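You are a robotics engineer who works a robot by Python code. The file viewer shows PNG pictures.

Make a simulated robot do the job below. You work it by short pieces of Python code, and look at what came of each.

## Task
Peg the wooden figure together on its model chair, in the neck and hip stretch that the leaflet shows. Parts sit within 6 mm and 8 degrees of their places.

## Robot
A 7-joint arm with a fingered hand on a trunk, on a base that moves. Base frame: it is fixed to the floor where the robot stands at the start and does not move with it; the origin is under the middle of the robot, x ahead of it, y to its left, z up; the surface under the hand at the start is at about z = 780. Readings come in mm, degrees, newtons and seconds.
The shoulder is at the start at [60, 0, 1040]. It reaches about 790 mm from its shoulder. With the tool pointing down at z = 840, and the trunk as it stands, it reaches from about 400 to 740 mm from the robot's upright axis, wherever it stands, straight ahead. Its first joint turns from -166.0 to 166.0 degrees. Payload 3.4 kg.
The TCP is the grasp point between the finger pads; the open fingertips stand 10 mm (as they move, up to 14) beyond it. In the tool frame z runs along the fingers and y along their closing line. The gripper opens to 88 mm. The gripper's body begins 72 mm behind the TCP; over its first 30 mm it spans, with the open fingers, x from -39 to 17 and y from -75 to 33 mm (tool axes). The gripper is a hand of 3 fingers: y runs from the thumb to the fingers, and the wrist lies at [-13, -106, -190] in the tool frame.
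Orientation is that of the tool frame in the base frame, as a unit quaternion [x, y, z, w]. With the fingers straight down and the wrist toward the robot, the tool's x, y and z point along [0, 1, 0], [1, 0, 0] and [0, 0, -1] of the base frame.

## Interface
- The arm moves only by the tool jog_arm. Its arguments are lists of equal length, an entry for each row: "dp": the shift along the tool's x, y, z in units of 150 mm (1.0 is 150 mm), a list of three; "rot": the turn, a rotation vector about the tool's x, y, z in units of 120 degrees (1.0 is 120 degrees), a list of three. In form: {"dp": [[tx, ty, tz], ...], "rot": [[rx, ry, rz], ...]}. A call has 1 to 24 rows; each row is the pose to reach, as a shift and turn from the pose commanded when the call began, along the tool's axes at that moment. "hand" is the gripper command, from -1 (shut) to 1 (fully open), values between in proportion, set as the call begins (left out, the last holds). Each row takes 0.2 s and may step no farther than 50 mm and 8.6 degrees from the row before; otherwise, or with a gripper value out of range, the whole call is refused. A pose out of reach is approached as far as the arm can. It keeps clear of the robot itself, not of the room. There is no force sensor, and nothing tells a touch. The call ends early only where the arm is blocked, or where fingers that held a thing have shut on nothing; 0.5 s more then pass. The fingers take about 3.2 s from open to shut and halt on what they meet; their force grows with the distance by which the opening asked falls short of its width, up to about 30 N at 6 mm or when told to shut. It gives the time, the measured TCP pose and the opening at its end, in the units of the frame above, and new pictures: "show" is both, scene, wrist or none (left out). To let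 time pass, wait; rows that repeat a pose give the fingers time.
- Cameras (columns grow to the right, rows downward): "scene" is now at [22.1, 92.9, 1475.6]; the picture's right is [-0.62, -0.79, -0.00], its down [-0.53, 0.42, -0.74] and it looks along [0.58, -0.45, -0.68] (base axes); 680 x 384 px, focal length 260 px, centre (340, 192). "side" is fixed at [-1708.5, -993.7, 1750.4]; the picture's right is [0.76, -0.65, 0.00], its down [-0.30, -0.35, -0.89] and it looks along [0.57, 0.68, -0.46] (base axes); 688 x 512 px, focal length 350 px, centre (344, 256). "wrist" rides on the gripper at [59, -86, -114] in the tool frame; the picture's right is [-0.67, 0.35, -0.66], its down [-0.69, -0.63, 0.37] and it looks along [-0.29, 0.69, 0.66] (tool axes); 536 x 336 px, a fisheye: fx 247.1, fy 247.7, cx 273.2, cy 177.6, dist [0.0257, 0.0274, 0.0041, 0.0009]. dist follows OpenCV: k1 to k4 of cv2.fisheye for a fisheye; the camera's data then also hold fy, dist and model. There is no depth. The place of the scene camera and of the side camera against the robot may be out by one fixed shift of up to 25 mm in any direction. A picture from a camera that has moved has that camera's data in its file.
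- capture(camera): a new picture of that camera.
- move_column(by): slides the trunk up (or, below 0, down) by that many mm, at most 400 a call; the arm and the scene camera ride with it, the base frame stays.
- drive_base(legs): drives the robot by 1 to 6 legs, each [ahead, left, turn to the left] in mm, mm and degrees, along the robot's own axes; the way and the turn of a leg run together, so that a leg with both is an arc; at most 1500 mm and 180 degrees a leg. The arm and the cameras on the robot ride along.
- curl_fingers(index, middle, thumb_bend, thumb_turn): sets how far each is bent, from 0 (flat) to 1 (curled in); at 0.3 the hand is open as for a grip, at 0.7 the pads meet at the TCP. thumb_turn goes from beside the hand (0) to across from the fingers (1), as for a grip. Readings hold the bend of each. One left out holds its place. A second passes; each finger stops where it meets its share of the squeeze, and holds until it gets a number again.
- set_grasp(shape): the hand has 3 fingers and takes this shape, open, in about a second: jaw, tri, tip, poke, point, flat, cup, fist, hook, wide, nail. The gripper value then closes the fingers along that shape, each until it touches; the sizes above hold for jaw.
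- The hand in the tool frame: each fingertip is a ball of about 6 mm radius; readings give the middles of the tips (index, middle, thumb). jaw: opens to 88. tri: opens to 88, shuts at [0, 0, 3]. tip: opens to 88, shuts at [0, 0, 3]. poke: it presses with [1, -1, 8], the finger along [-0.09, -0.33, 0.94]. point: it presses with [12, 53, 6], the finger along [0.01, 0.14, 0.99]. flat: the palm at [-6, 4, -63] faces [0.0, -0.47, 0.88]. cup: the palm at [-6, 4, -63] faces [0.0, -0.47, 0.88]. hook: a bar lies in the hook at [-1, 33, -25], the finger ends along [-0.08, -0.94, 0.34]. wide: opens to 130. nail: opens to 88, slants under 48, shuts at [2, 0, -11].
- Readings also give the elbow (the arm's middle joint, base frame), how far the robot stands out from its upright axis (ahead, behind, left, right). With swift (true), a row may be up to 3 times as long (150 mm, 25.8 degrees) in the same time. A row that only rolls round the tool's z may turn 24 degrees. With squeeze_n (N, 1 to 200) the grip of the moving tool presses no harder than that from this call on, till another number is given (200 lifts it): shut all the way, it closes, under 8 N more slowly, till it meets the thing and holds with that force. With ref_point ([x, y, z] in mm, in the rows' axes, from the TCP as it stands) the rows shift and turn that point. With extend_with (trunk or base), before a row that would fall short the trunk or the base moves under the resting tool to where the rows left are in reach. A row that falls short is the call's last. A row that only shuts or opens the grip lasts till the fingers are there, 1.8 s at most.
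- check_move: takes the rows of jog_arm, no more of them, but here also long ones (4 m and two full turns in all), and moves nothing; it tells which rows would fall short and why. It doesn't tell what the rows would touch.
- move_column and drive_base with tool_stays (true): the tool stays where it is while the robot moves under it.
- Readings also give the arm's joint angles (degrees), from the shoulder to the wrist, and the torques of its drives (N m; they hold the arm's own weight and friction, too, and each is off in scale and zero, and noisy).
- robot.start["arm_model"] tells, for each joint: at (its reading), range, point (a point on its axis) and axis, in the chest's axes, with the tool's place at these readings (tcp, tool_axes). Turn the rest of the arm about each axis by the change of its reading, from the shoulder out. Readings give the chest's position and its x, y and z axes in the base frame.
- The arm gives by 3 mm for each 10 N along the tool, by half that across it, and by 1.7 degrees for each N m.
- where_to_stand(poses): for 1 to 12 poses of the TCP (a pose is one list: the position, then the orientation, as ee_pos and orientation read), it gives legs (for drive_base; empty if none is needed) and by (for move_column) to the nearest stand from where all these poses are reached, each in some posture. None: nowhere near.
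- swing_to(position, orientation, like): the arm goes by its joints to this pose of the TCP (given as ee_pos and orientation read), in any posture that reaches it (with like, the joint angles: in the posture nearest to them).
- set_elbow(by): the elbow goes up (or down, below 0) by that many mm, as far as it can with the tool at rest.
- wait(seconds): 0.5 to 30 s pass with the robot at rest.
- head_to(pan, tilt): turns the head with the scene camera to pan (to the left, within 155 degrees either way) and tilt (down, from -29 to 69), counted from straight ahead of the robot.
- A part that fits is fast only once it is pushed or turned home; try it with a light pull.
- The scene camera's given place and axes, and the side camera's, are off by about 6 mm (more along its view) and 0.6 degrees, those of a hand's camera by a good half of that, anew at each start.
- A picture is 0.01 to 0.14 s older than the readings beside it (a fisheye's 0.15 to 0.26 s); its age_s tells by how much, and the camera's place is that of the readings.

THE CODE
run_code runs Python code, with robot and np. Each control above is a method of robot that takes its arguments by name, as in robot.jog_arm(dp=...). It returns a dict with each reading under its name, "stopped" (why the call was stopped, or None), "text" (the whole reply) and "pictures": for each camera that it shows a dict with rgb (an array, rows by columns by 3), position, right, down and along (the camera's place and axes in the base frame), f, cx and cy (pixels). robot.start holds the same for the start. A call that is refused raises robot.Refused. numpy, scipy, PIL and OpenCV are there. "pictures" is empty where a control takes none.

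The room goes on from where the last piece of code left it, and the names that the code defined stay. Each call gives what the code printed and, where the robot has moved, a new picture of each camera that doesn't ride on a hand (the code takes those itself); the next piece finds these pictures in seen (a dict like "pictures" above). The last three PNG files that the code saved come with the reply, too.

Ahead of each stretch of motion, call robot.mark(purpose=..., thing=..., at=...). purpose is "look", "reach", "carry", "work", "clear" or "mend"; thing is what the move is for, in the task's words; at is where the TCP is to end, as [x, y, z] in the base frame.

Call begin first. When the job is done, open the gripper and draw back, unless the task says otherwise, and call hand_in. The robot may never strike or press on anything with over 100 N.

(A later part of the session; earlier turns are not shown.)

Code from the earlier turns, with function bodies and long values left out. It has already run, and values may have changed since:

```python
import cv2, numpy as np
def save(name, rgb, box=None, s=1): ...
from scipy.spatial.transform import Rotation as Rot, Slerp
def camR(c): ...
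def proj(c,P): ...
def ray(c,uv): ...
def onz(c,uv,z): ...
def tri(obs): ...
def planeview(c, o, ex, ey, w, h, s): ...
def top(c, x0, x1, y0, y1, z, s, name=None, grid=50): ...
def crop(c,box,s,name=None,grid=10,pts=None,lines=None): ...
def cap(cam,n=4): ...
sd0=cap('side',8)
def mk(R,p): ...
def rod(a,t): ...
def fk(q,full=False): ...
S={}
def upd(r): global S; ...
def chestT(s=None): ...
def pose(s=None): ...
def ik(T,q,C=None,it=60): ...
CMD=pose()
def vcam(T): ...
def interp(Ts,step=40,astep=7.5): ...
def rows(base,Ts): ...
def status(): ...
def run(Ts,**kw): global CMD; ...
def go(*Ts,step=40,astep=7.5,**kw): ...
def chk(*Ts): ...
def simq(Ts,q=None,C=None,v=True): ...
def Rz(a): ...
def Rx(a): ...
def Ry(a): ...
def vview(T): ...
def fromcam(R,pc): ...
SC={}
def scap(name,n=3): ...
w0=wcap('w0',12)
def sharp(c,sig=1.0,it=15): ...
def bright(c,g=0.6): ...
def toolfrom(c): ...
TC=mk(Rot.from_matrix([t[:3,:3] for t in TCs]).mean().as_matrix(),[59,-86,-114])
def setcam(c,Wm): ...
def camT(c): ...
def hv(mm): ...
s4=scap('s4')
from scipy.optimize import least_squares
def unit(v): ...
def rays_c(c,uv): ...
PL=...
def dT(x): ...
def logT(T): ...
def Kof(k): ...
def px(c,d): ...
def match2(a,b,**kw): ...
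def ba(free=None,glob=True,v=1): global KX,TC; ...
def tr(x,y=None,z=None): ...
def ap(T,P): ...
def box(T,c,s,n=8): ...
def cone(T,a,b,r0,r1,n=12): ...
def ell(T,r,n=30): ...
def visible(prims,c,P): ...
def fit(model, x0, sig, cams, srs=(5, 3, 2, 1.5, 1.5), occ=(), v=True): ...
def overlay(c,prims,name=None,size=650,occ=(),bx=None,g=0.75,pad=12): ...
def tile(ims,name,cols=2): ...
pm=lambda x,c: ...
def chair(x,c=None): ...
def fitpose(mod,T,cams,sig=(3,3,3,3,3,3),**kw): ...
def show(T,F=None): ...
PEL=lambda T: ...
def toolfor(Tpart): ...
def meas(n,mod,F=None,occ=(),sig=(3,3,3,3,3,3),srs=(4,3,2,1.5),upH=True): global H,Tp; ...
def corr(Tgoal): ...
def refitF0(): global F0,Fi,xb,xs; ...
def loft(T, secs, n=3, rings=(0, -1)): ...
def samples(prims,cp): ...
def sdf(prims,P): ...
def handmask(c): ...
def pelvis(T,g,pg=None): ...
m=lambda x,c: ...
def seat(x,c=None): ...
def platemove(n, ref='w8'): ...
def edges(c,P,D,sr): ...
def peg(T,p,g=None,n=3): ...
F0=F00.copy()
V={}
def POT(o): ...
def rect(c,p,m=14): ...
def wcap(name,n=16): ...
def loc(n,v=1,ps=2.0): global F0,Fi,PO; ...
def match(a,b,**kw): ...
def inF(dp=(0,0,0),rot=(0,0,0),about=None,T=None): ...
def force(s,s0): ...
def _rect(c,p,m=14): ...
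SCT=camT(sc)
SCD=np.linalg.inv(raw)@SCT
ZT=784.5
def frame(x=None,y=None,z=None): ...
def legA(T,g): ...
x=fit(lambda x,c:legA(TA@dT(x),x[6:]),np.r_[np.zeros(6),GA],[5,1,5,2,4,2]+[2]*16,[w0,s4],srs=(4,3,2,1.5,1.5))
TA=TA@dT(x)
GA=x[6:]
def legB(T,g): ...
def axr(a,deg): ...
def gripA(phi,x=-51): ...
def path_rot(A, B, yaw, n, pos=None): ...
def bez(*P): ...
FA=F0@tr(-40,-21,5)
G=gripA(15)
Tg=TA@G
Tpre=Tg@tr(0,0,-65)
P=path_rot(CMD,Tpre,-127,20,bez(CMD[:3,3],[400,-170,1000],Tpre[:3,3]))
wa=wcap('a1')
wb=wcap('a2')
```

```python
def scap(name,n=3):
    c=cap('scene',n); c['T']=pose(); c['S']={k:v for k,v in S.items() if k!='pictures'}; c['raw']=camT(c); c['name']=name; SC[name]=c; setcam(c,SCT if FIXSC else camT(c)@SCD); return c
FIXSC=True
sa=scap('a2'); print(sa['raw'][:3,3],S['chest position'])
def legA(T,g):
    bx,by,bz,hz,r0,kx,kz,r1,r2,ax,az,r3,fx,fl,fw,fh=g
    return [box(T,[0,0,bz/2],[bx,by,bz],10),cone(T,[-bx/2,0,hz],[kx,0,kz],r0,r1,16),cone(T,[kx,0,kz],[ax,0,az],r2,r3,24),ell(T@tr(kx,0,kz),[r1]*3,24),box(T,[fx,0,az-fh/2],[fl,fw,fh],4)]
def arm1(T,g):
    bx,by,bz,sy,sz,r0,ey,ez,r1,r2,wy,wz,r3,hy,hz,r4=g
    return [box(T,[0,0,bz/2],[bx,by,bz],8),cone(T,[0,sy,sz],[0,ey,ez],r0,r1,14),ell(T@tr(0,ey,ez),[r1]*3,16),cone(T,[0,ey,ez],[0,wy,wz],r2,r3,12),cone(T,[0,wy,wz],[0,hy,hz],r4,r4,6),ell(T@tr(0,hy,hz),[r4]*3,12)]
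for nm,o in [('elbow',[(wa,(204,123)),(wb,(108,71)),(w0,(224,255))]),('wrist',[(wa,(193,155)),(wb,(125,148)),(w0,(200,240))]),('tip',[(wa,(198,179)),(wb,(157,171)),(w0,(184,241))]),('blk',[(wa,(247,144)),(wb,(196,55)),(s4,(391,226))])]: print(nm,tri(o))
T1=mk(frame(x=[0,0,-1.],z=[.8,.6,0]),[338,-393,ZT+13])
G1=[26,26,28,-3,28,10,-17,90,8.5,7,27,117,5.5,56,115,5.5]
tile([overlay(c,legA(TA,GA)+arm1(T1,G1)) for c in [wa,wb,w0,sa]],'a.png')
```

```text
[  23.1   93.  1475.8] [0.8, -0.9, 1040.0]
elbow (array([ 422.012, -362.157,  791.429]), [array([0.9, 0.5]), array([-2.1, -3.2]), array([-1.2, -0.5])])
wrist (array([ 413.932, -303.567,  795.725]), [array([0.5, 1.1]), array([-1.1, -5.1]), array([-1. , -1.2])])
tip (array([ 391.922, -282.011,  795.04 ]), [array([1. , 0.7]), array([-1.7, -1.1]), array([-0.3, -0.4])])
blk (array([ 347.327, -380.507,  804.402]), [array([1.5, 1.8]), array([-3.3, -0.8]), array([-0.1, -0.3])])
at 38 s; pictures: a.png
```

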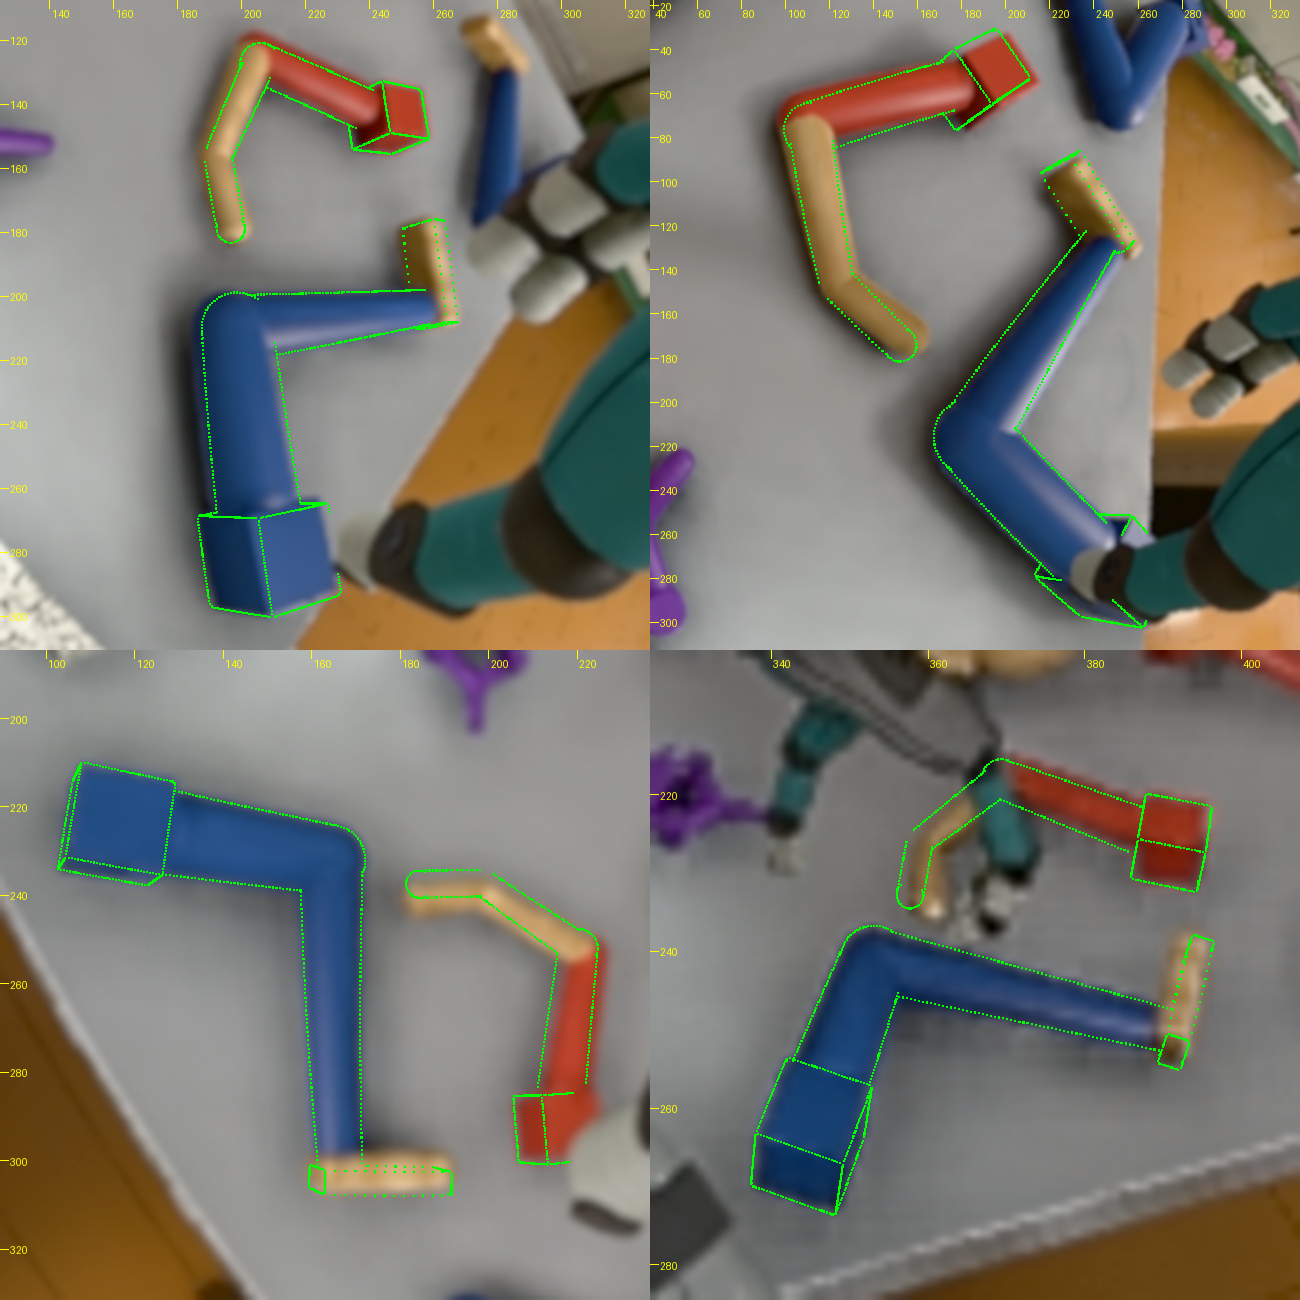

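```python
def jfit(objs,cams,freecams,srs=(5,4,3,2,1.5,1.5),csig=(2,2,2,.25,.25,.25),occ=()):
    # objs: list of dict(mod,T,g,sT,sg,skip)
    offs=[];x0=[];sg=[]
    for o in objs:
        offs.append(len(x0)); x0+= [0]*6+list(o['g']); sg+=list(o.get('sT',[4,4,4,4,4,4]))+list(np.broadcast_to(o.get('sg',2.),len(o['g'])))
    c0=len(x0); x0+=[0]*6*len(freecams); sg+=list(csig)*len(freecams)
    def model(x,c):
        M=np.eye(4)
        for k,fc in enumerate(freecams):
            if fc is c: C=camT(c); M=C@np.linalg.inv(dT(x[c0+6*k:]))@np.linalg.inv(C)
        out=[]
        for o,i in zip(objs,offs):
            if not any(c is s for s in o.get('skip',[])): out+=o['mod'](M@o['T']@dT(x[i:]),x[i+6:i+6+len(o['g'])])
        return out
    x=fit(model,x0,sg,cams,srs=srs,v=False,occ=occ)
    for o,i in zip(objs,offs):
        o['T']=o['T']@dT(x[i:]); o['g']=x[i+6:i+6+len(o['g'])]; print(o['mod'].__name__,show(o['T']),np.round(o['g'],1).tolist())
    for k,fc in enumerate(freecams):
        setcam(fc,camT(fc)@dT(x[c0+6*k:])); print('cam',fc.get('name'),np.round(x[c0+6*k:c0+6*k+6],2),'vis-read',np.round(toolfrom(fc)[:3,3]-fc['T'][:3,3],1) if fc.get('model') else '')
GA[10]=-96
oA=dict(mod=legA,T=TA,g=GA,skip=[s4]); o1=dict(mod=arm1,T=T1@mk(Rx(2),[0,0,0]),g=G1,skip=[sa])
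jfit([oA,o1],[w0,s4,sa,wa,wb],[wa,wb])
LA=lambda T:legA(T,oA['g'])
ct=dict(wb); setcam(ct,TC)
tile([overlay(c,LA(oA['T'])+arm1(o1['T'],o1['g'])) for c in [wa,wb,w0]]+[overlay(ct,LA(np.linalg.inv(G)))],'a.png')
```

```text
legA ([318.4, -183.5, 801.3], [89.8, -2.5, 123.4]) [35.3, 33.4, 31.9, 17.3, 16.3, -84.8, 17.6, 13.6, 12.6, -90.5, -96.7, 8.4, -108.6, 50.5, 18.9, 11.5]
arm1 ([337.8, -390.7, 801.5], [-173.9, 85.4, -139.2]) [25.7, 25.2, 25.8, -4.8, 27.5, 10.2, -22.7, 87.6, 8.5, 8.7, 28.1, 112.4, 6.5, 55.6, 105.9, 6.7]
cam a1 [ 0.52 -0.28  0.42 -0.11  0.07  0.31] vis-read [ 3.1 -0.1 -0.2]
cam a2 [-2.9  -2.43  0.   -0.25 -0.04  0.31] vis-read [ 1.7 -2.4 -2.2]
at 38 s; pictures: a.png
```

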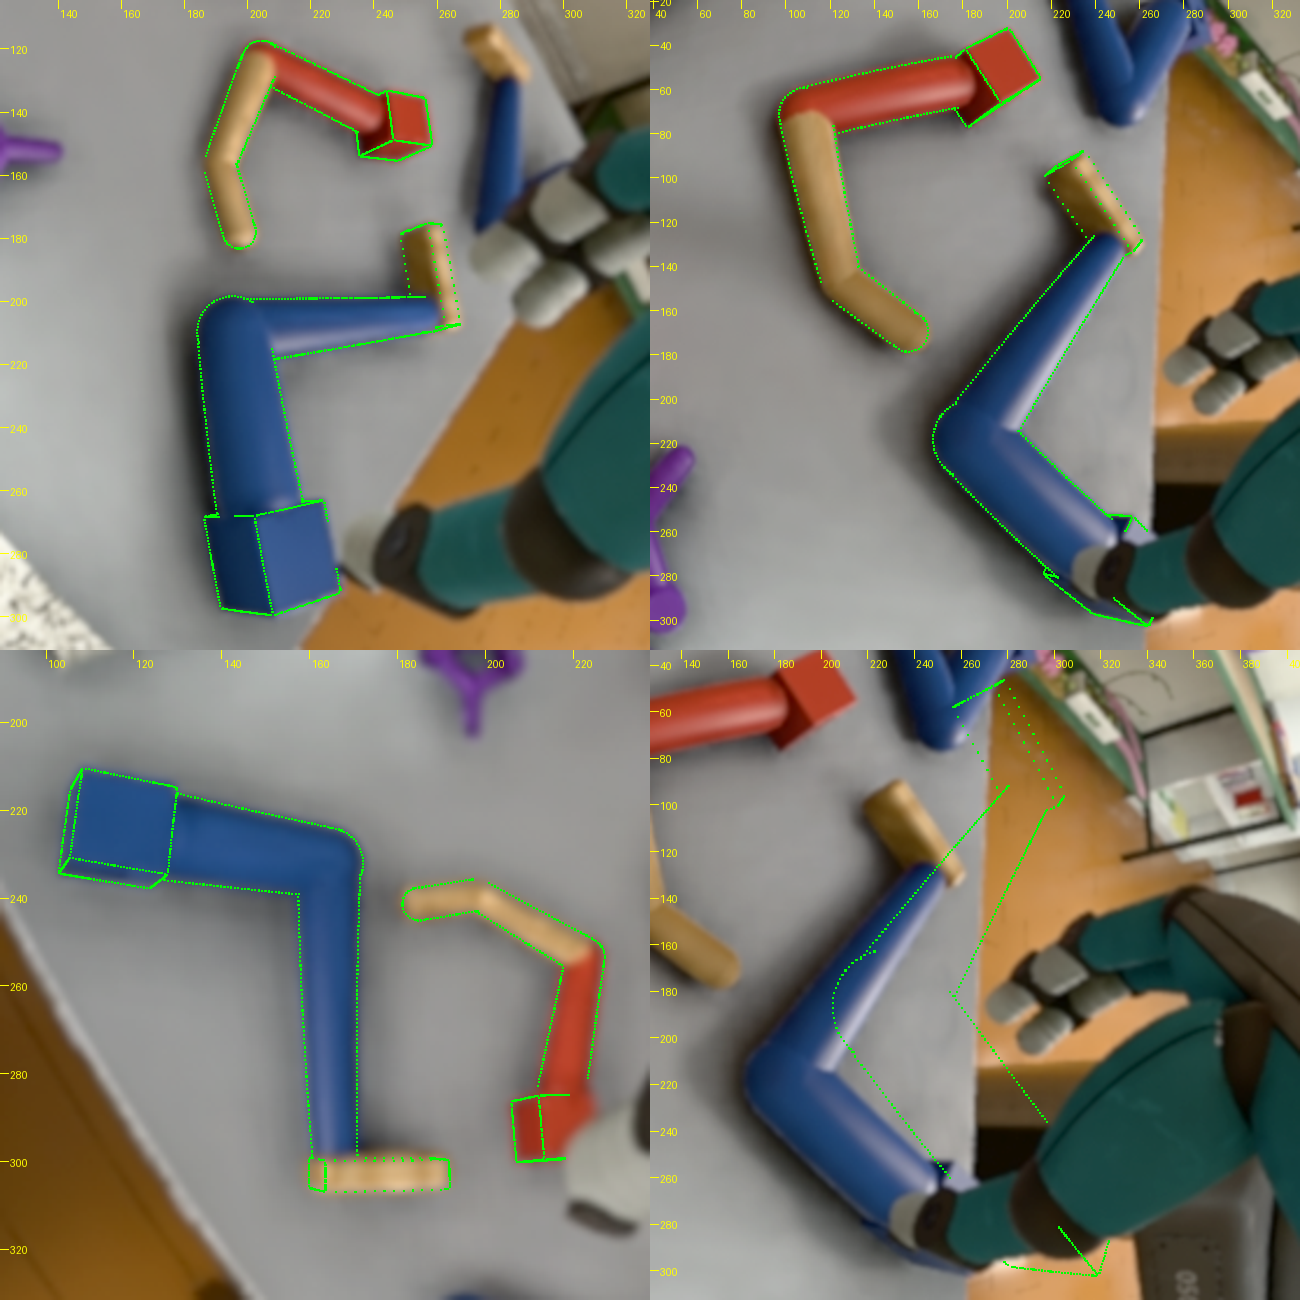

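```python
def gripA(phi,x=-51): return mk(Rz(phi)@frame(y=[0,0,-1.],z=[0,-1.,0]),[x,0,17.5])
def cmdfor(Tg,c): 
    # command that brings the seen tool pose to Tg
    Tv=toolfrom(c); return mk(Tg[:3,:3]@Tv[:3,:3].T@c['cmd'][:3,:3],Tg[:3,3]+c['cmd'][:3,3]-Tv[:3,3])
G=gripA(15); Tg=oA['T']@G; Tc=tr(0,0,0.5)@cmdfor(Tg,wb); print(show(Tg),show(Tc))
go(Tc@tr(0,0,-15),Tc@tr(0,0,-5),Tc,step=25)
c=wcap('a3'); oA3=dict(mod=legA,T=oA['T'],g=oA['g'],sT=[0]*6,sg=0); o13=dict(mod=arm1,T=o1['T'],g=o1['g'],sT=[0]*6,sg=0)
jfit([oA3,o13],[c],[c],srs=(8,5,3,2,1.5)); print(show(toolfrom(c),Tg))
overlay(c,LA(oA['T'])+arm1(o1['T'],o1['g']),'a.png',1000)
```

```text
([361.1, -216.4, 799.2], [-179.8, 17.5, -56.5]) ([357.8, -214.5, 801.2], [-179.6, 17.2, -55.9])
t 39.4 pos [358.2, -213.4, 801.8] gap 56.2 err(world) [0.4 1.1 0.6] roterr(world) [-0.1   0.12  0.04] q [-13.3, 65.0, -55.0, 89.3, 21.2, 77.2, 95.8] stopped None
legA ([318.4, -183.5, 801.3], [89.8, -2.5, 123.4]) [35.3, 33.4, 31.9, 17.3, 16.3, -84.8, 17.6, 13.6, 12.6, -90.5, -96.7, 8.4, -108.6, 50.5, 18.9, 11.5]
arm1 ([337.8, -390.7, 801.5], [-173.9, 85.4, -139.2]) [25.7, 25.2, 25.8, -4.8, 27.5, 10.2, -22.7, 87.6, 8.5, 8.7, 28.1, 112.4, 6.5, 55.6, 105.9, 6.7]
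cam a3 [-2.37 -2.82 -0.41  0.05  0.07  0.57] vis-read [ 1.4 -3.4 -1.4]
([-0.9, 1.4, -1.0], [-0.4, 0.6, -0.2])
at 39 s; pictures: scene, side, a.png
```

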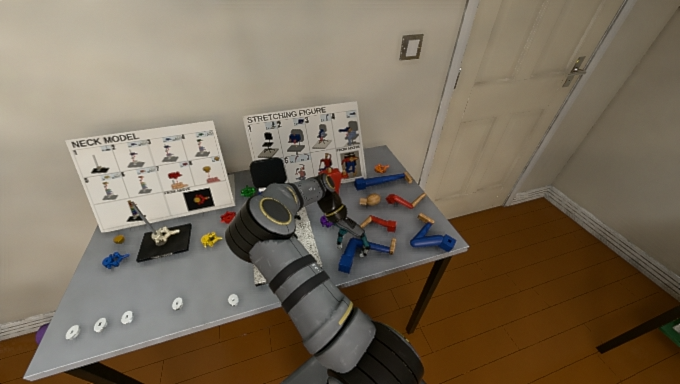

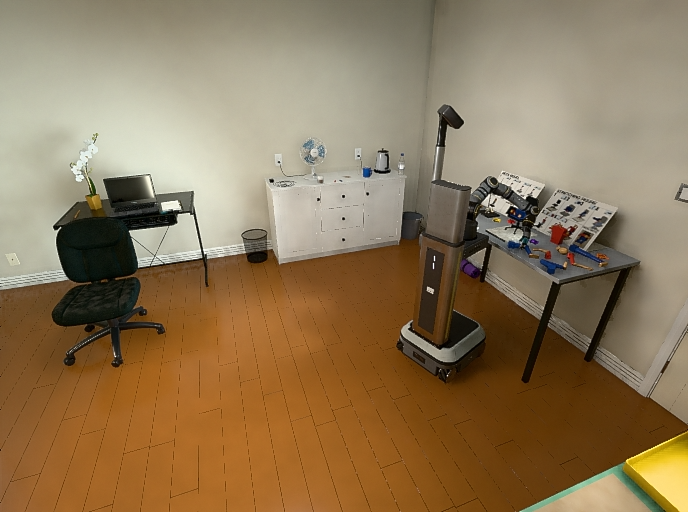

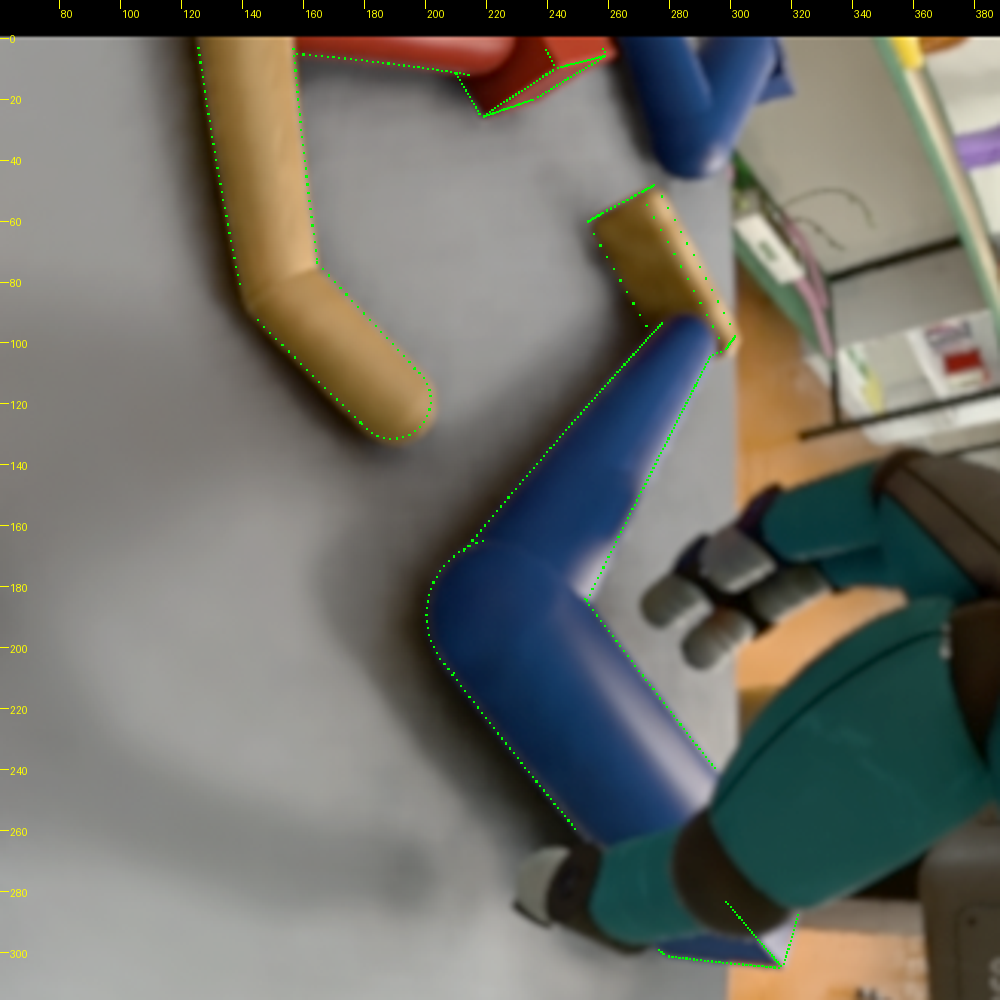

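```python
a3=V['a3']; oA['skip']=[s4]; o1['skip']=[sa]
jfit([oA,o1],[w0,s4,sa,wa,wb,a3],[wa,wb,a3],srs=(3,2,1.5,1.5),csig=(1,1,1,.2,.2,.2))
run([CMD],hand=-1); print(S['fingertips'])
c=wcap('a4'); setcam(c,camT(a3)); o13.update(T=o1['T'],g=o1['g']); oA3.update(T=oA['T'],g=oA['g'],sT=[3]*6)
jfit([oA3,o13],[c],[c],srs=(8,5,3,2,1.5),csig=(1,1,1,.3,.3,.3))
H=np.linalg.inv(toolfrom(c))@oA3['T']; print(show(np.linalg.inv(H)),show(G))
overlay(c,LA(oA3['T'])+arm1(o1['T'],o1['g']),'a.png',1000)
```

```text
legA ([318.5, -183.7, 801.3], [89.8, -2.5, 123.7]) [35.2, 33.5, 32.0, 17.3, 16.3, -84.6, 16.9, 13.8, 12.7, -89.9, -97.3, 8.2, -107.4, 50.8, 18.3, 11.7]
arm1 ([337.6, -390.1, 802.2], [-172.8, 85.0, -138.6]) [25.6, 25.2, 25.6, -4.8, 27.5, 10.2, -22.4, 87.2, 8.5, 8.7, 28.7, 111.7, 6.6, 56.8, 104.7, 6.8]
cam a1 [ 0.23 -0.08  0.27 -0.06 -0.01  0.17] vis-read [ 2.8 -0.3 -0.2]
cam a2 [ 0.33 -0.14  0.37 -0.08 -0.08  0.15] vis-read [ 1.4 -2.3 -2.4]
cam a3 [-0.31 -0.2   0.06 -0.02  0.14  0.17] vis-read [ 1.3 -3.6 -1.5]
t 41.4 pos [358.3, -213.4, 801.8] gap 21.2 err(world) [0.5 1.1 0.6] roterr(world) [-0.1   0.12  0.04] q [-13.3, 65.1, -55.0, 89.3, 21.2, 77.2, 95.8] stopped None
[[5.1, 15.2, 3.2], [-8.8, 18.0, 3.1], [0.0, -19.5, 2.2]]
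legA ([317.6, -185.0, 801.1], [89.7, -2.5, 123.5]) [35.2, 33.5, 32.0, 17.3, 16.3, -84.6, 16.9, 13.8, 12.7, -89.9, -97.3, 8.2, -107.4, 50.8, 18.3, 11.7]
arm1 ([337.6, -390.1, 802.2], [-172.8, 85.0, -138.6]) [25.6, 25.2, 25.6, -4.8, 27.5, 10.2, -22.4, 87.2, 8.5, 8.7, 28.7, 111.7, 6.6, 56.8, 104.7, 6.8]
cam a4 [-0.38  0.26  0.99  0.17 -0.08 -0.15] vis-read [ 0.6 -3.8 -2.5]
([-49.7, 0.3, 16.6], [-90.6, -0.1, -165.7]) ([-51.0, 0.0, 17.5], [-90.0, 0.0, -165.0])
at 41 s; pictures: scene, side, a.png
```

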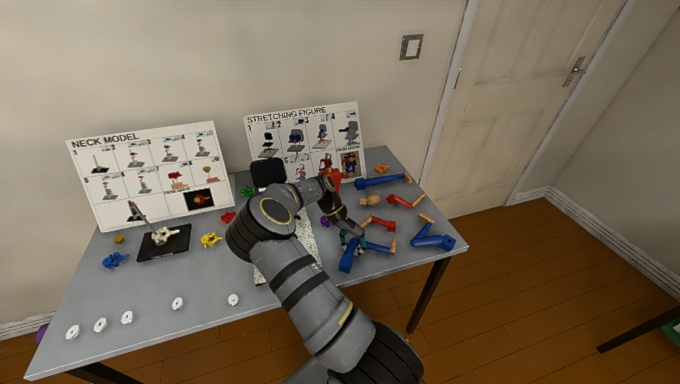

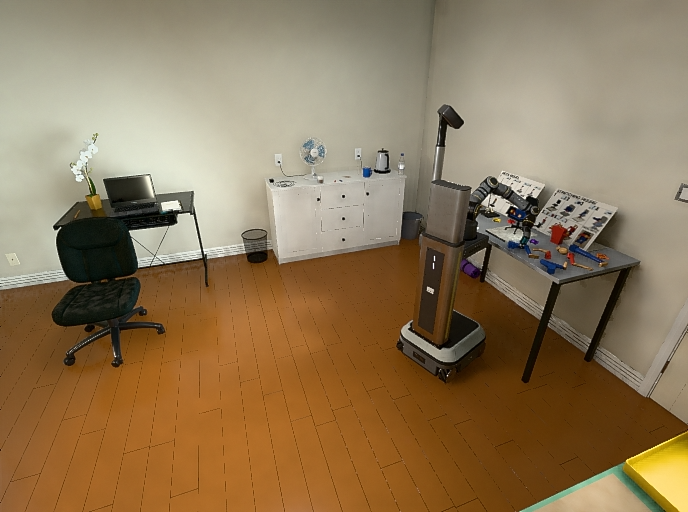

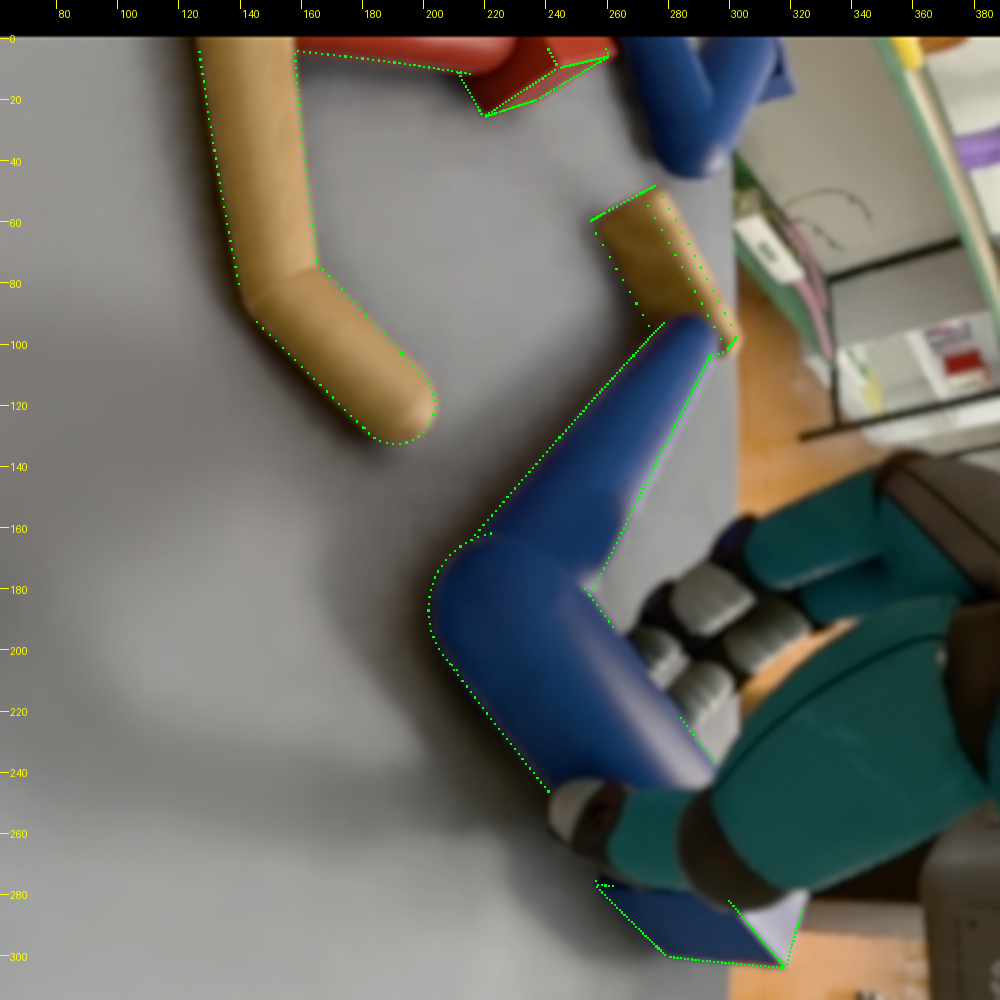

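```python
def handsph(gap):
    h=gap/2+6; k=34+h*0.36
    s=[(5,h,2,7),(-9,h,2,7),(0,-h,1,8),(6,(h+k)/2+1,-10,8),(-11,(h+k)/2+3,-10,8),(9,k-5,-25,10),(-13,k,-25,10),(10,30,-45,11),(-13,34,-45,11),(8,22,-66,13),(-14,24,-66,13),
       (0,-(h+38)/2,-18,10),(0,-32-h*.25,-36,12),(-4,-42,-62,19),(-11,-5,-92,30),(-11,-42,-95,32),(-13,-62,-130,45),(-13,-84,-160,45),(-13,-106,-190,50),(59,-84,-118,24),(35,-90,-130,25),(66,-98,-132,24)]
    return np.array(s,float)
def surf(prims):
    out=[]
    for p in prims:
        if p[0]=='cone':
            for t in np.linspace(0,1,10): out.append(np.r_[p[1]+t*(p[2]-p[1]),p[3]+t*(p[4]-p[3])])
        elif p[0]=='ell': out.append(np.r_[p[1][:3,3],p[2].max()])
        else:
            for q in samples([p[:-1]+(5,)],np.zeros(3))[0]: out.append(np.r_[q,0])
    return np.array(out)
def slab(p): 
    R=frame(x=p['ex'],y=p['ey']); return box(mk(R,p['o']),[p['w']/2,p['h']/2,0],[p['w'],p['h'],4],0)
TAB=mk(Rz(-21.3),[143,-514,ZT])   # front right corner
def chairp(): return [box(F0,[-16,0,-7],[104,113,14],0),box(F0,[56,0,76],[12,100,100],0),box(F0,[-57.4,0,-114.5],[260,190,15],0),box(F0,[-20,0,-92],[130,150,30],0),cone(F0,[-16,0,-10],[-16,0,-90],9,9,0)]
PARTS={'pelvis':lambda:PEL(F0),'torso':lambda:[box(mk(Rz(-20),[617,-324,ZT]),[0,0,55],[48,135,110],0)],'low':lambda:[box(TAB,[260,190,18],[480,380,36],0)]}
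def env():
    e={'table':[box(TAB,[310,580,-12],[620,1160,24],0)],'chair':chairp(),'leaf':[slab(PL['L1']),slab(PL['L2'])]}
    e.update({k:f() for k,f in PARTS.items()}); return e
def clearance(Ts,gap,held=None,q=None,skip=(),C=None):
    q=np.array(S['joint angles']) if q is None else q; E={k:v for k,v in env().items() if k not in skip}; hs=handsph(gap); C=chestT() if C is None else C
    for i,T in enumerate(Ts):
        q,e=ik(T,q,C); _,Pj,_=fk(q,True); Pj=ap(C,Pj); arm=np.vstack([np.linspace(Pj[1],Pj[3],6),np.linspace(Pj[3],Pj[5],8)])
        sets={'hand':(ap(T,hs[:,:3]),hs[:,3]),'arm':(arm,55)}
        if held: s=surf(held(T)); sets['part']=(s[:,:3],s[:,3])
        o=[]
        for n,(P,r) in sets.items():
            d={k:(sdf(v,P)-r) for k,v in E.items()}; k=min(d,key=lambda k:d[k].min()); o.append('%s%d-%s %d'%(n,d[k].argmin(),k,d[k].min()))
        print(i,np.round(T[:3,3]).astype(int),np.round(q).astype(int),'ERR%.3f'%e if e>2e-3 else '',' | '.join(o))
    return q
FA=F0@tr(-40,-21,5)
Tl=tr(0,0,60)@CMD; Th=toolfor(FA@tr(-22,0,32))
P=interp([CMD,tr(0,0,10)@CMD,Tl],25)+path_rot(Tl,Th,217,34,bez(Tl[:3,3],[345,-200,1030],[380,-80,1040],Th[:3,3]))
print(max(np.linalg.norm(logT(np.linalg.inv(a)@b)[3:]) for a,b in zip(P[:-1],P[1:])))
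clearance(P,22,lambda T:LA(T@H));
```

```text
6.797949073686051
0 [ 358 -214  811] [-14  64 -56  90  21  78  96]  hand0-low -19 | arm13-pelvis 58 | part69-low -25
1 [ 358 -214  836] [-15  61 -58  91  19  80  95]  hand0-low 5 | arm13-pelvis 72 | part69-low 0
2 [ 358 -214  861] [-16  58 -60  91  17  82  94]  hand0-low 30 | arm13-chair 87 | part69-low 24
3 [ 357 -213  876] [-19  53 -61  95  15  79  89]  hand0-low 43 | arm13-chair 99 | part121-low 34
4 [ 356 -211  889] [-22  49 -63  98  13  75  84]  hand0-low 56 | arm13-chair 113 | part121-low 42
5 [ 356 -208  902] [-24  44 -64 101  10  72  79]  hand0-low 68 | arm13-chair 128 | part121-low 49
6 [ 355 -205  914] [-26  40 -65 104   8  70  74]  hand0-low 80 | arm13-chair 143 | part81-low 56
7 [ 355 -202  926] [-28  35 -66 105   6  68  69]  hand0-low 90 | arm13-chair 157 | part81-low 62
8 [ 356 -198  936] [-29  31 -66 106   4  67  64]  hand0-low 100 | arm13-chair 170 | part81-low 67
9 [ 356 -194  946] [-30  27 -66 107   2  66  59]  hand0-low 109 | arm13-chair 181 | part81-low 72
10 [ 357 -190  955] [-30  24 -65 107   1  66  53]  hand0-low 118 | arm13-chair 190 | part81-low 76
11 [ 358 -185  963] [-30  21 -64 107   0  67  47]  hand0-low 125 | arm13-chair 198 | part81-low 79
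12 [ 359 -180  971] [-29  19 -63 106   0  68  41]  hand0-low 132 | arm13-chair 203 | part81-low 82
13 [ 361 -175  977] [-28  18 -61 105   1  69  35]  hand0-low 138 | arm13-chair 206 | part81-low 84
14 [ 362 -169  984] [-26  18 -59 103   1  70  28]  hand5-chair 141 | arm13-chair 207 | part81-low 85
15 [ 364 -164  989] [-24  18 -57 102   2  72  22]  hand5-chair 135 | arm13-chair 206 | part125-chair 84
16 [ 367 -158  994] [-23  18 -55 100   3  74  16]  hand5-chair 128 | arm13-chair 203 | part125-chair 63
17 [ 369 -153  998] [-21  19 -53  98   4  76   9]  hand5-chair 122 | arm13-chair 199 | part125-chair 42
18 [ 372 -147 1001] [-20  21 -51  96   5  78   4]  hand5-chair 117 | arm13-chair 194 | part125-chair 23
19 [ 375 -141 1004] [-19  22 -49  94   6  81  -2]  hand5-chair 111 | arm13-chair 187 | part101-chair 6
20 [ 378 -135 1006] [-18  24 -47  91   6  83  -7]  hand5-chair 107 | arm13-chair 179 | part104-chair 8
21 [ 382 -130 1007] [-18  25 -46  89   5  85 -12]  hand5-chair 103 | arm13-chair 172 | part91-chair 13
22 [ 386 -124 1008] [-18  27 -44  87   5  87 -17]  hand5-chair 100 | arm13-chair 165 | part95-chair 21
23 [ 390 -119 1008] [-18  29 -42  85   4  88 -21]  hand6-chair 95 | arm13-chair 158 | part95-chair 28
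24 [ 394 -114 1008] [-18  30 -40  83   3  90 -26]  hand6-chair 89 | arm13-chair 151 | part136-chair 35
25 [ 399 -108 1007] [-18  32 -39  82   1  91 -30]  hand6-chair 85 | arm13-chair 144 | part136-chair 43
26 [ 403 -104 1005] [-19  33 -37  80  -1  91 -34]  hand6-chair 81 | arm13-chair 138 | part136-chair 50
27 [ 409  -99 1003] [-20  35 -36  79  -3  92 -37]  hand6-chair 77 | arm13-chair 132 | part136-chair 58
28 [ 414  -95 1001] [-22  36 -35  79  -5  92 -41]  hand6-chair 73 | arm13-chair 127 | part136-chair 65
29 [420 -91 997] [-23  37 -33  78  -8  91 -44]  hand6-chair 69 | arm13-chair 124 | part136-chair 72
30 [425 -87 994] [-25  38 -32  78 -11  90 -47]  hand6-chair 65 | arm13-chair 124 | part81-chair 70
31 [432 -84 989] [-26  39 -32  79 -14  89 -50]  hand6-chair 60 | arm13-chair 128 | part82-chair 65
32 [438 -81 984] [-28  40 -31  80 -17  87 -53]  hand6-chair 54 | arm13-chair 134 | part14-pelvis 55
33 [445 -79 979] [-30  40 -30  82 -20  84 -55]  hand6-chair 48 | arm13-chair 143 | part29-pelvis 44
34 [452 -77 973] [-32  40 -30  84 -24  82 -57]  hand6-chair 42 | arm13-chair 152 | part29-pelvis 33
35 [459 -76 967] [-34  41 -30  87 -28  78 -58]  hand6-chair 36 | arm13-chair 159 | part28-pelvis 24
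36 [466 -75 960] [-36  41 -30  89 -32  74 -59]  hand6-chair 29 | arm13-chair 154 | part27-pelvis 17
at 41 s; pictures: none, as the robot has not moved
```

```python
P=interp([CMD,tr(0,0,10)@CMD,Tl],25)+path_rot(Tl,Th,217,34,bez(Tl[:3,3],[320,-200,1060],[335,-60,1060],Th[:3,3]))
clearance(P[::3],22,lambda T:LA(T@H))
robot.mark(purpose='carry',thing='bent leg of the wooden figure',at=toolfor(FA)[:3,3].tolist())
run(P[:5])
c=wcap('a5'); Tp=fitpose(LA,toolfrom(c)@H,[c],srs=(8,5,3,2,1.5)); print(show(toolfrom(c),Tp))
overlay(c,LA(Tp),'a.png',1000)
```

```text
0 [ 358 -214  811] [-14  64 -56  90  21  78  96]  hand0-low -19 | arm13-pelvis 58 | part69-low -25
1 [ 355 -213  878] [-20  53 -62  96  15  78  89]  hand0-low 46 | arm13-chair 101 | part121-low 36
2 [ 347 -205  923] [-28  38 -67 105   7  70  74]  hand0-low 89 | arm13-chair 154 | part81-low 65
3 [ 342 -192  960] [-35  24 -71 109  -1  67  59]  hand0-low 123 | arm13-chair 200 | part81-low 85
4 [ 340 -176  988] [-38  13 -70 109  -5  69  44]  hand0-low 149 | arm13-chair 228 | part81-low 98
5 [ 341 -158 1008] [-35  10 -66 106  -3  74  25]  hand5-chair 159 | arm13-chair 236 | part125-chair 91
6 [ 346 -140 1020] [-31  14 -60 101   1  80   5]  hand5-chair 145 | arm13-chair 225 | part101-chair 40
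7 [ 355 -122 1025] [-28  19 -54  95   3  86 -12]  hand5-chair 134 | arm13-chair 204 | part91-chair 47
8 [ 368 -105 1024] [-27  25 -49  90   2  90 -26]  hand6-chair 118 | arm13-chair 181 | part136-chair 65
9 [ 385  -90 1017] [-28  30 -43  86  -3  91 -38]  hand6-chair 103 | arm13-chair 158 | part136-chair 83
10 [ 407  -80 1003] [-31  35 -39  84  -9  90 -48]  hand6-chair 85 | arm13-chair 145 | part84-chair 80
11 [434 -74 984] [-35  39 -36  85 -18  84 -56]  hand6-chair 61 | arm13-chair 154 | part29-pelvis 53
12 [466 -75 960] [-40  43 -35  89 -28  73 -61]  hand6-chair 29 | arm13-chair 154 | part27-pelvis 17
t 42.9 pos [352.5, -210.9, 894.4] gap 18.5 err(world) [ 0.8 -0.2  0.2] roterr(world) [-0.15  0.22 -0.19] q [-22.6, 48.5, -63.9, 98.7, 12.4, 75.8, 83.4] stopped None
x [-1.94, 0.57, 2.43, -2.1, 2.05, -7.7] 
 sd [0.26, 0.43, 0.31, 0.18, 0.16, 0.29] med 0.6 n 41
([-47.7, -7.2, 12.3], [-92.0, 2.5, -158.0])
at 43 s; pictures: scene, side, a.png
```

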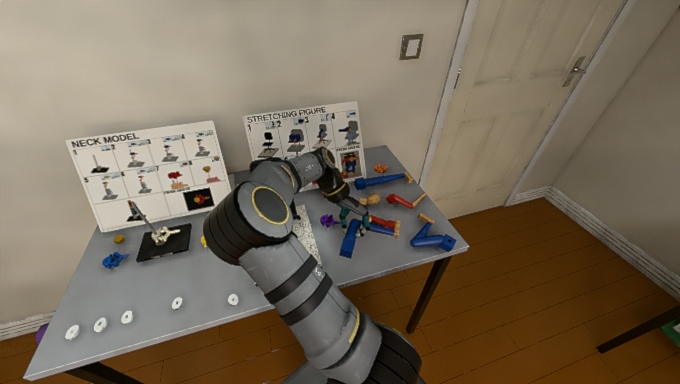

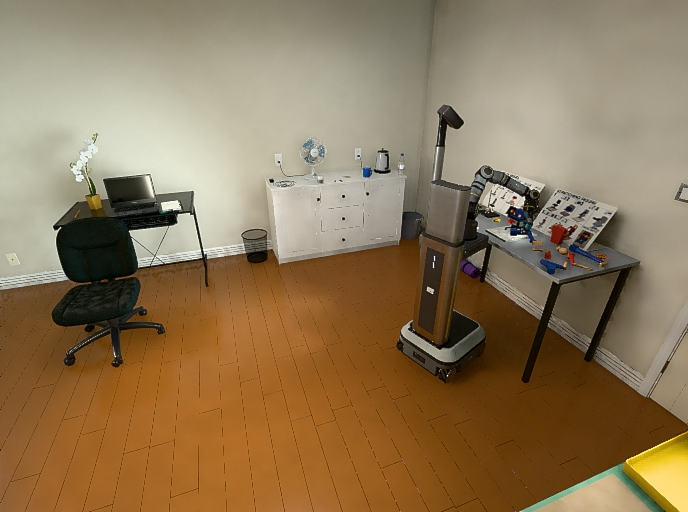

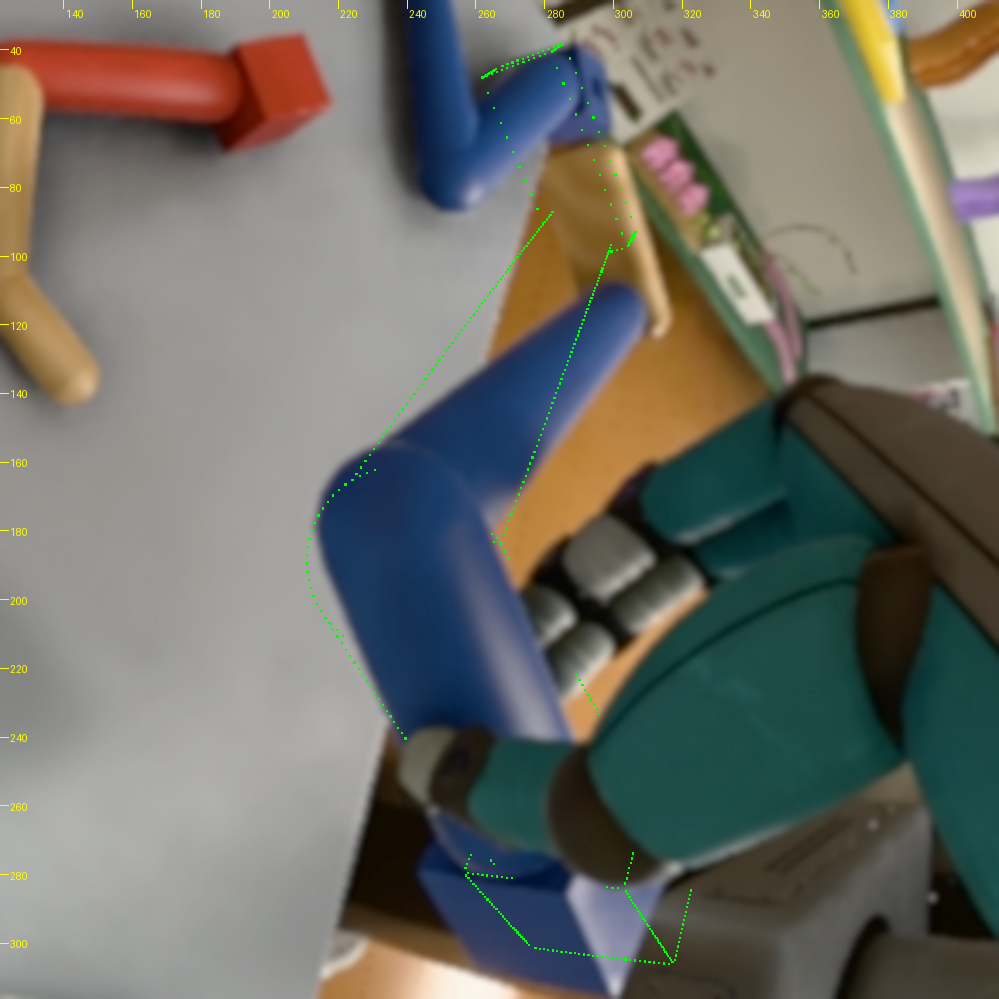

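```python
def pnp(c,T,pairs):
    P=np.array([p for p,u in pairs],float); U=np.array([u for p,u in pairs],float)
    r=least_squares(lambda x:np.r_[(proj(c,ap(T@dT(x),P))-U).ravel(),x*0.01],np.zeros(6)); print('pnp res',np.round(r.fun[:-6],1)); return T@dT(r.x)
T=pnp(c,toolfrom(c)@H,[((-84.6,0,17),(238,180)),((-90,0,-97),(301,116)),((-17,-17,32),(243,279)),((-17,17,32),(287,283)),((17,17,32),(300,315)),((17,-17,32),(257,303)),((-133,0,-103),(290,67))])
Tp=fitpose(LA,T,[c],srs=(4,3,2,1.5)); print(show(toolfrom(c),Tp),S['fingertips'],S['bend'])
print(ap(np.linalg.inv(Tp)@toolfrom(c),S['fingertips']))
overlay(c,LA(Tp),'a.png',1000)
```

```text
pnp res [ 0.4 -0.1 -0.5 -1.9 -0.3 -2.  -0.2  1.8 -1.2 -1.2  1.5  2.1  0.2  1.4]
x [-0.73, 2.78, 2.42, 0.59, -0.9, 1.25] 
 sd [0.1, 0.11, 0.13, 0.1, 0.08, 0.11] med 0.31 n 136
([-49.7, 0.7, 16.5], [-93.9, -10.1, -157.6]) [[1.9, 15.7, 3.7], [-8.5, 14.2, 2.6], [3.4, -18.2, 1.7]] [0.6, 0.63, 0.58, 0.99]
[[-53.026  -3.527   1.215]
 [-43.681   1.394   0.934]
 [-48.76   -2.092  34.908]]
at 43 s; pictures: a.png
```

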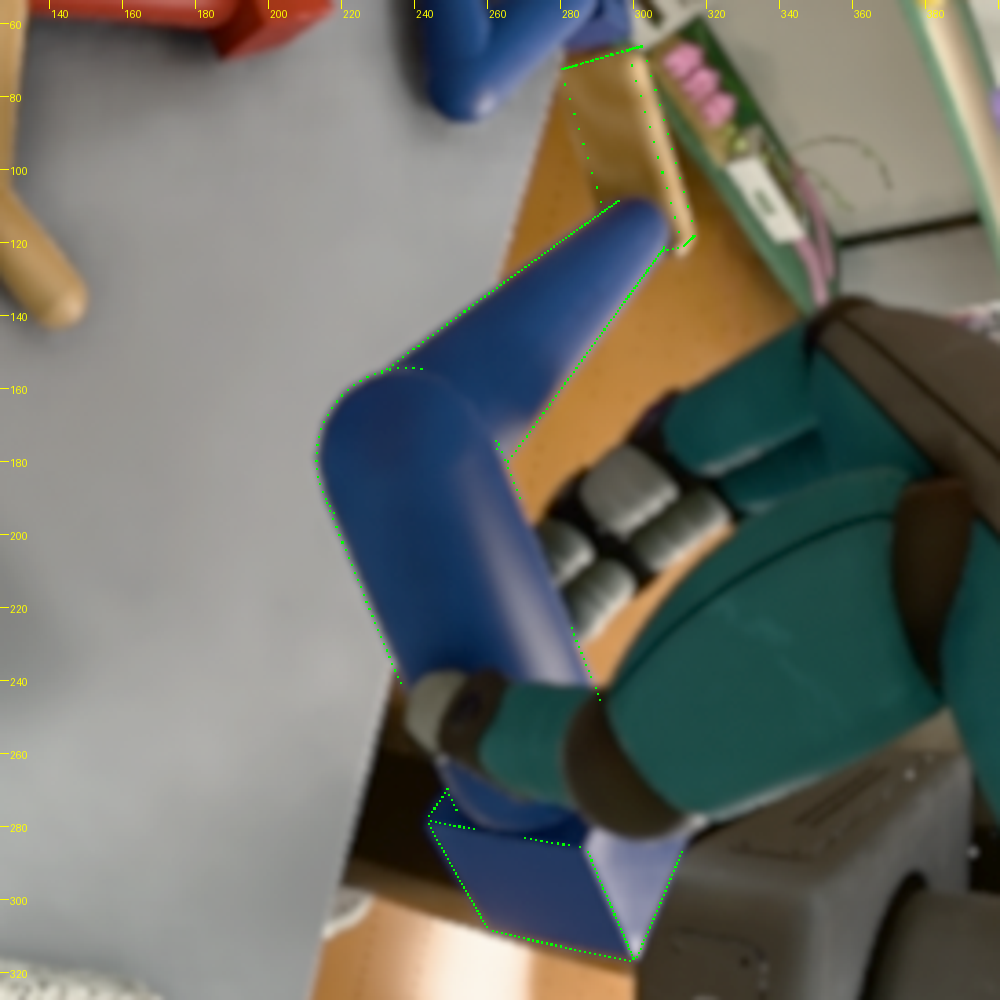

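```python
H=np.linalg.inv(toolfrom(c))@Tp
Th=toolfor(FA@tr(-22,0,32))
P=path_rot(CMD,Th,204,29,bez(CMD[:3,3],[322,-195,1060],[335,-60,1060],Th[:3,3]))
print(max(np.linalg.norm(logT(np.linalg.inv(a)@b)[3:]) for a,b in zip(P[:-1],P[1:])))
clearance(P[1::3]+[toolfor(FA)],20,lambda T:LA(T@H))
run(P[:11])
c=wcap('a6'); Tp=fitpose(LA,toolfrom(c)@H,[c],srs=(8,5,3,2,1.5)); print(show(toolfrom(c),Tp),S['fingertips'])
overlay(c,LA(Tp),'a.png',1000)
```

```text
7.948629099239468
0 [ 346 -206  926] [-29  37 -68 106   6  69  71]  hand0-low 92 | arm13-chair 159 | part131-low 72
1 [ 341 -193  966] [-36  21 -72 110  -2  66  54]  hand0-low 129 | arm13-chair 211 | part85-low 93
2 [ 338 -176  995] [-37  10 -70 109  -6  68  35]  hand0-low 156 | arm13-chair 240 | part85-low 105
3 [ 340 -156 1015] [-33   9 -65 105  -1  74  12]  hand5-chair 156 | arm13-chair 243 | part125-chair 89
4 [ 347 -135 1026] [-29  15 -58  99   4  81 -11]  hand5-chair 143 | arm13-chair 225 | part101-chair 39
5 [ 359 -114 1028] [-27  21 -52  93   4  88 -29]  hand6-chair 129 | arm13-chair 198 | part95-chair 57
6 [ 376  -96 1022] [-28  27 -45  88   1  91 -44]  hand6-chair 114 | arm13-chair 173 | part136-chair 76
7 [ 399  -82 1009] [-31  32 -40  85  -6  90 -57]  hand6-chair 97 | arm13-chair 153 | part84-chair 86
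8 [429 -75 988] [-35  37 -36  86 -16  84 -67]  hand6-chair 73 | arm13-chair 157 | part29-pelvis 61
9 [467 -75 960] [-40  40 -34  91 -27  72 -74]  hand4-chair 40 | arm13-chair 159 | part27-pelvis 17
10 [487 -82 928] [-36  48 -33  86 -25  70 -74]  hand1-chair 9 | arm13-chair 126 | part60-pelvis -3
t 45.7 pos [342.7, -156.4, 1015.3] gap 17.1 err(world) [ 2.2 -0.4  0.4] roterr(world) [-0.01  0.35 -0.14] q [-30.4, 10.5, -62.0, 103.3, -0.7, 75.1, 11.5] stopped None
x [0.27, 1.64, 2.07, 3.34, -3.25, -0.08] 
 sd [0.42, 1.99, 0.99, 0.82, 0.29, 1.7] med 0.4 n 22
([-49.1, -0.1, 17.3], [-92.0, -14.4, -158.0]) [[12.1, 12.7, 2.6], [-8.9, 18.3, 4.2], [-6.7, -17.6, 1.1]]
at 46 s; pictures: scene, side, a.png
```

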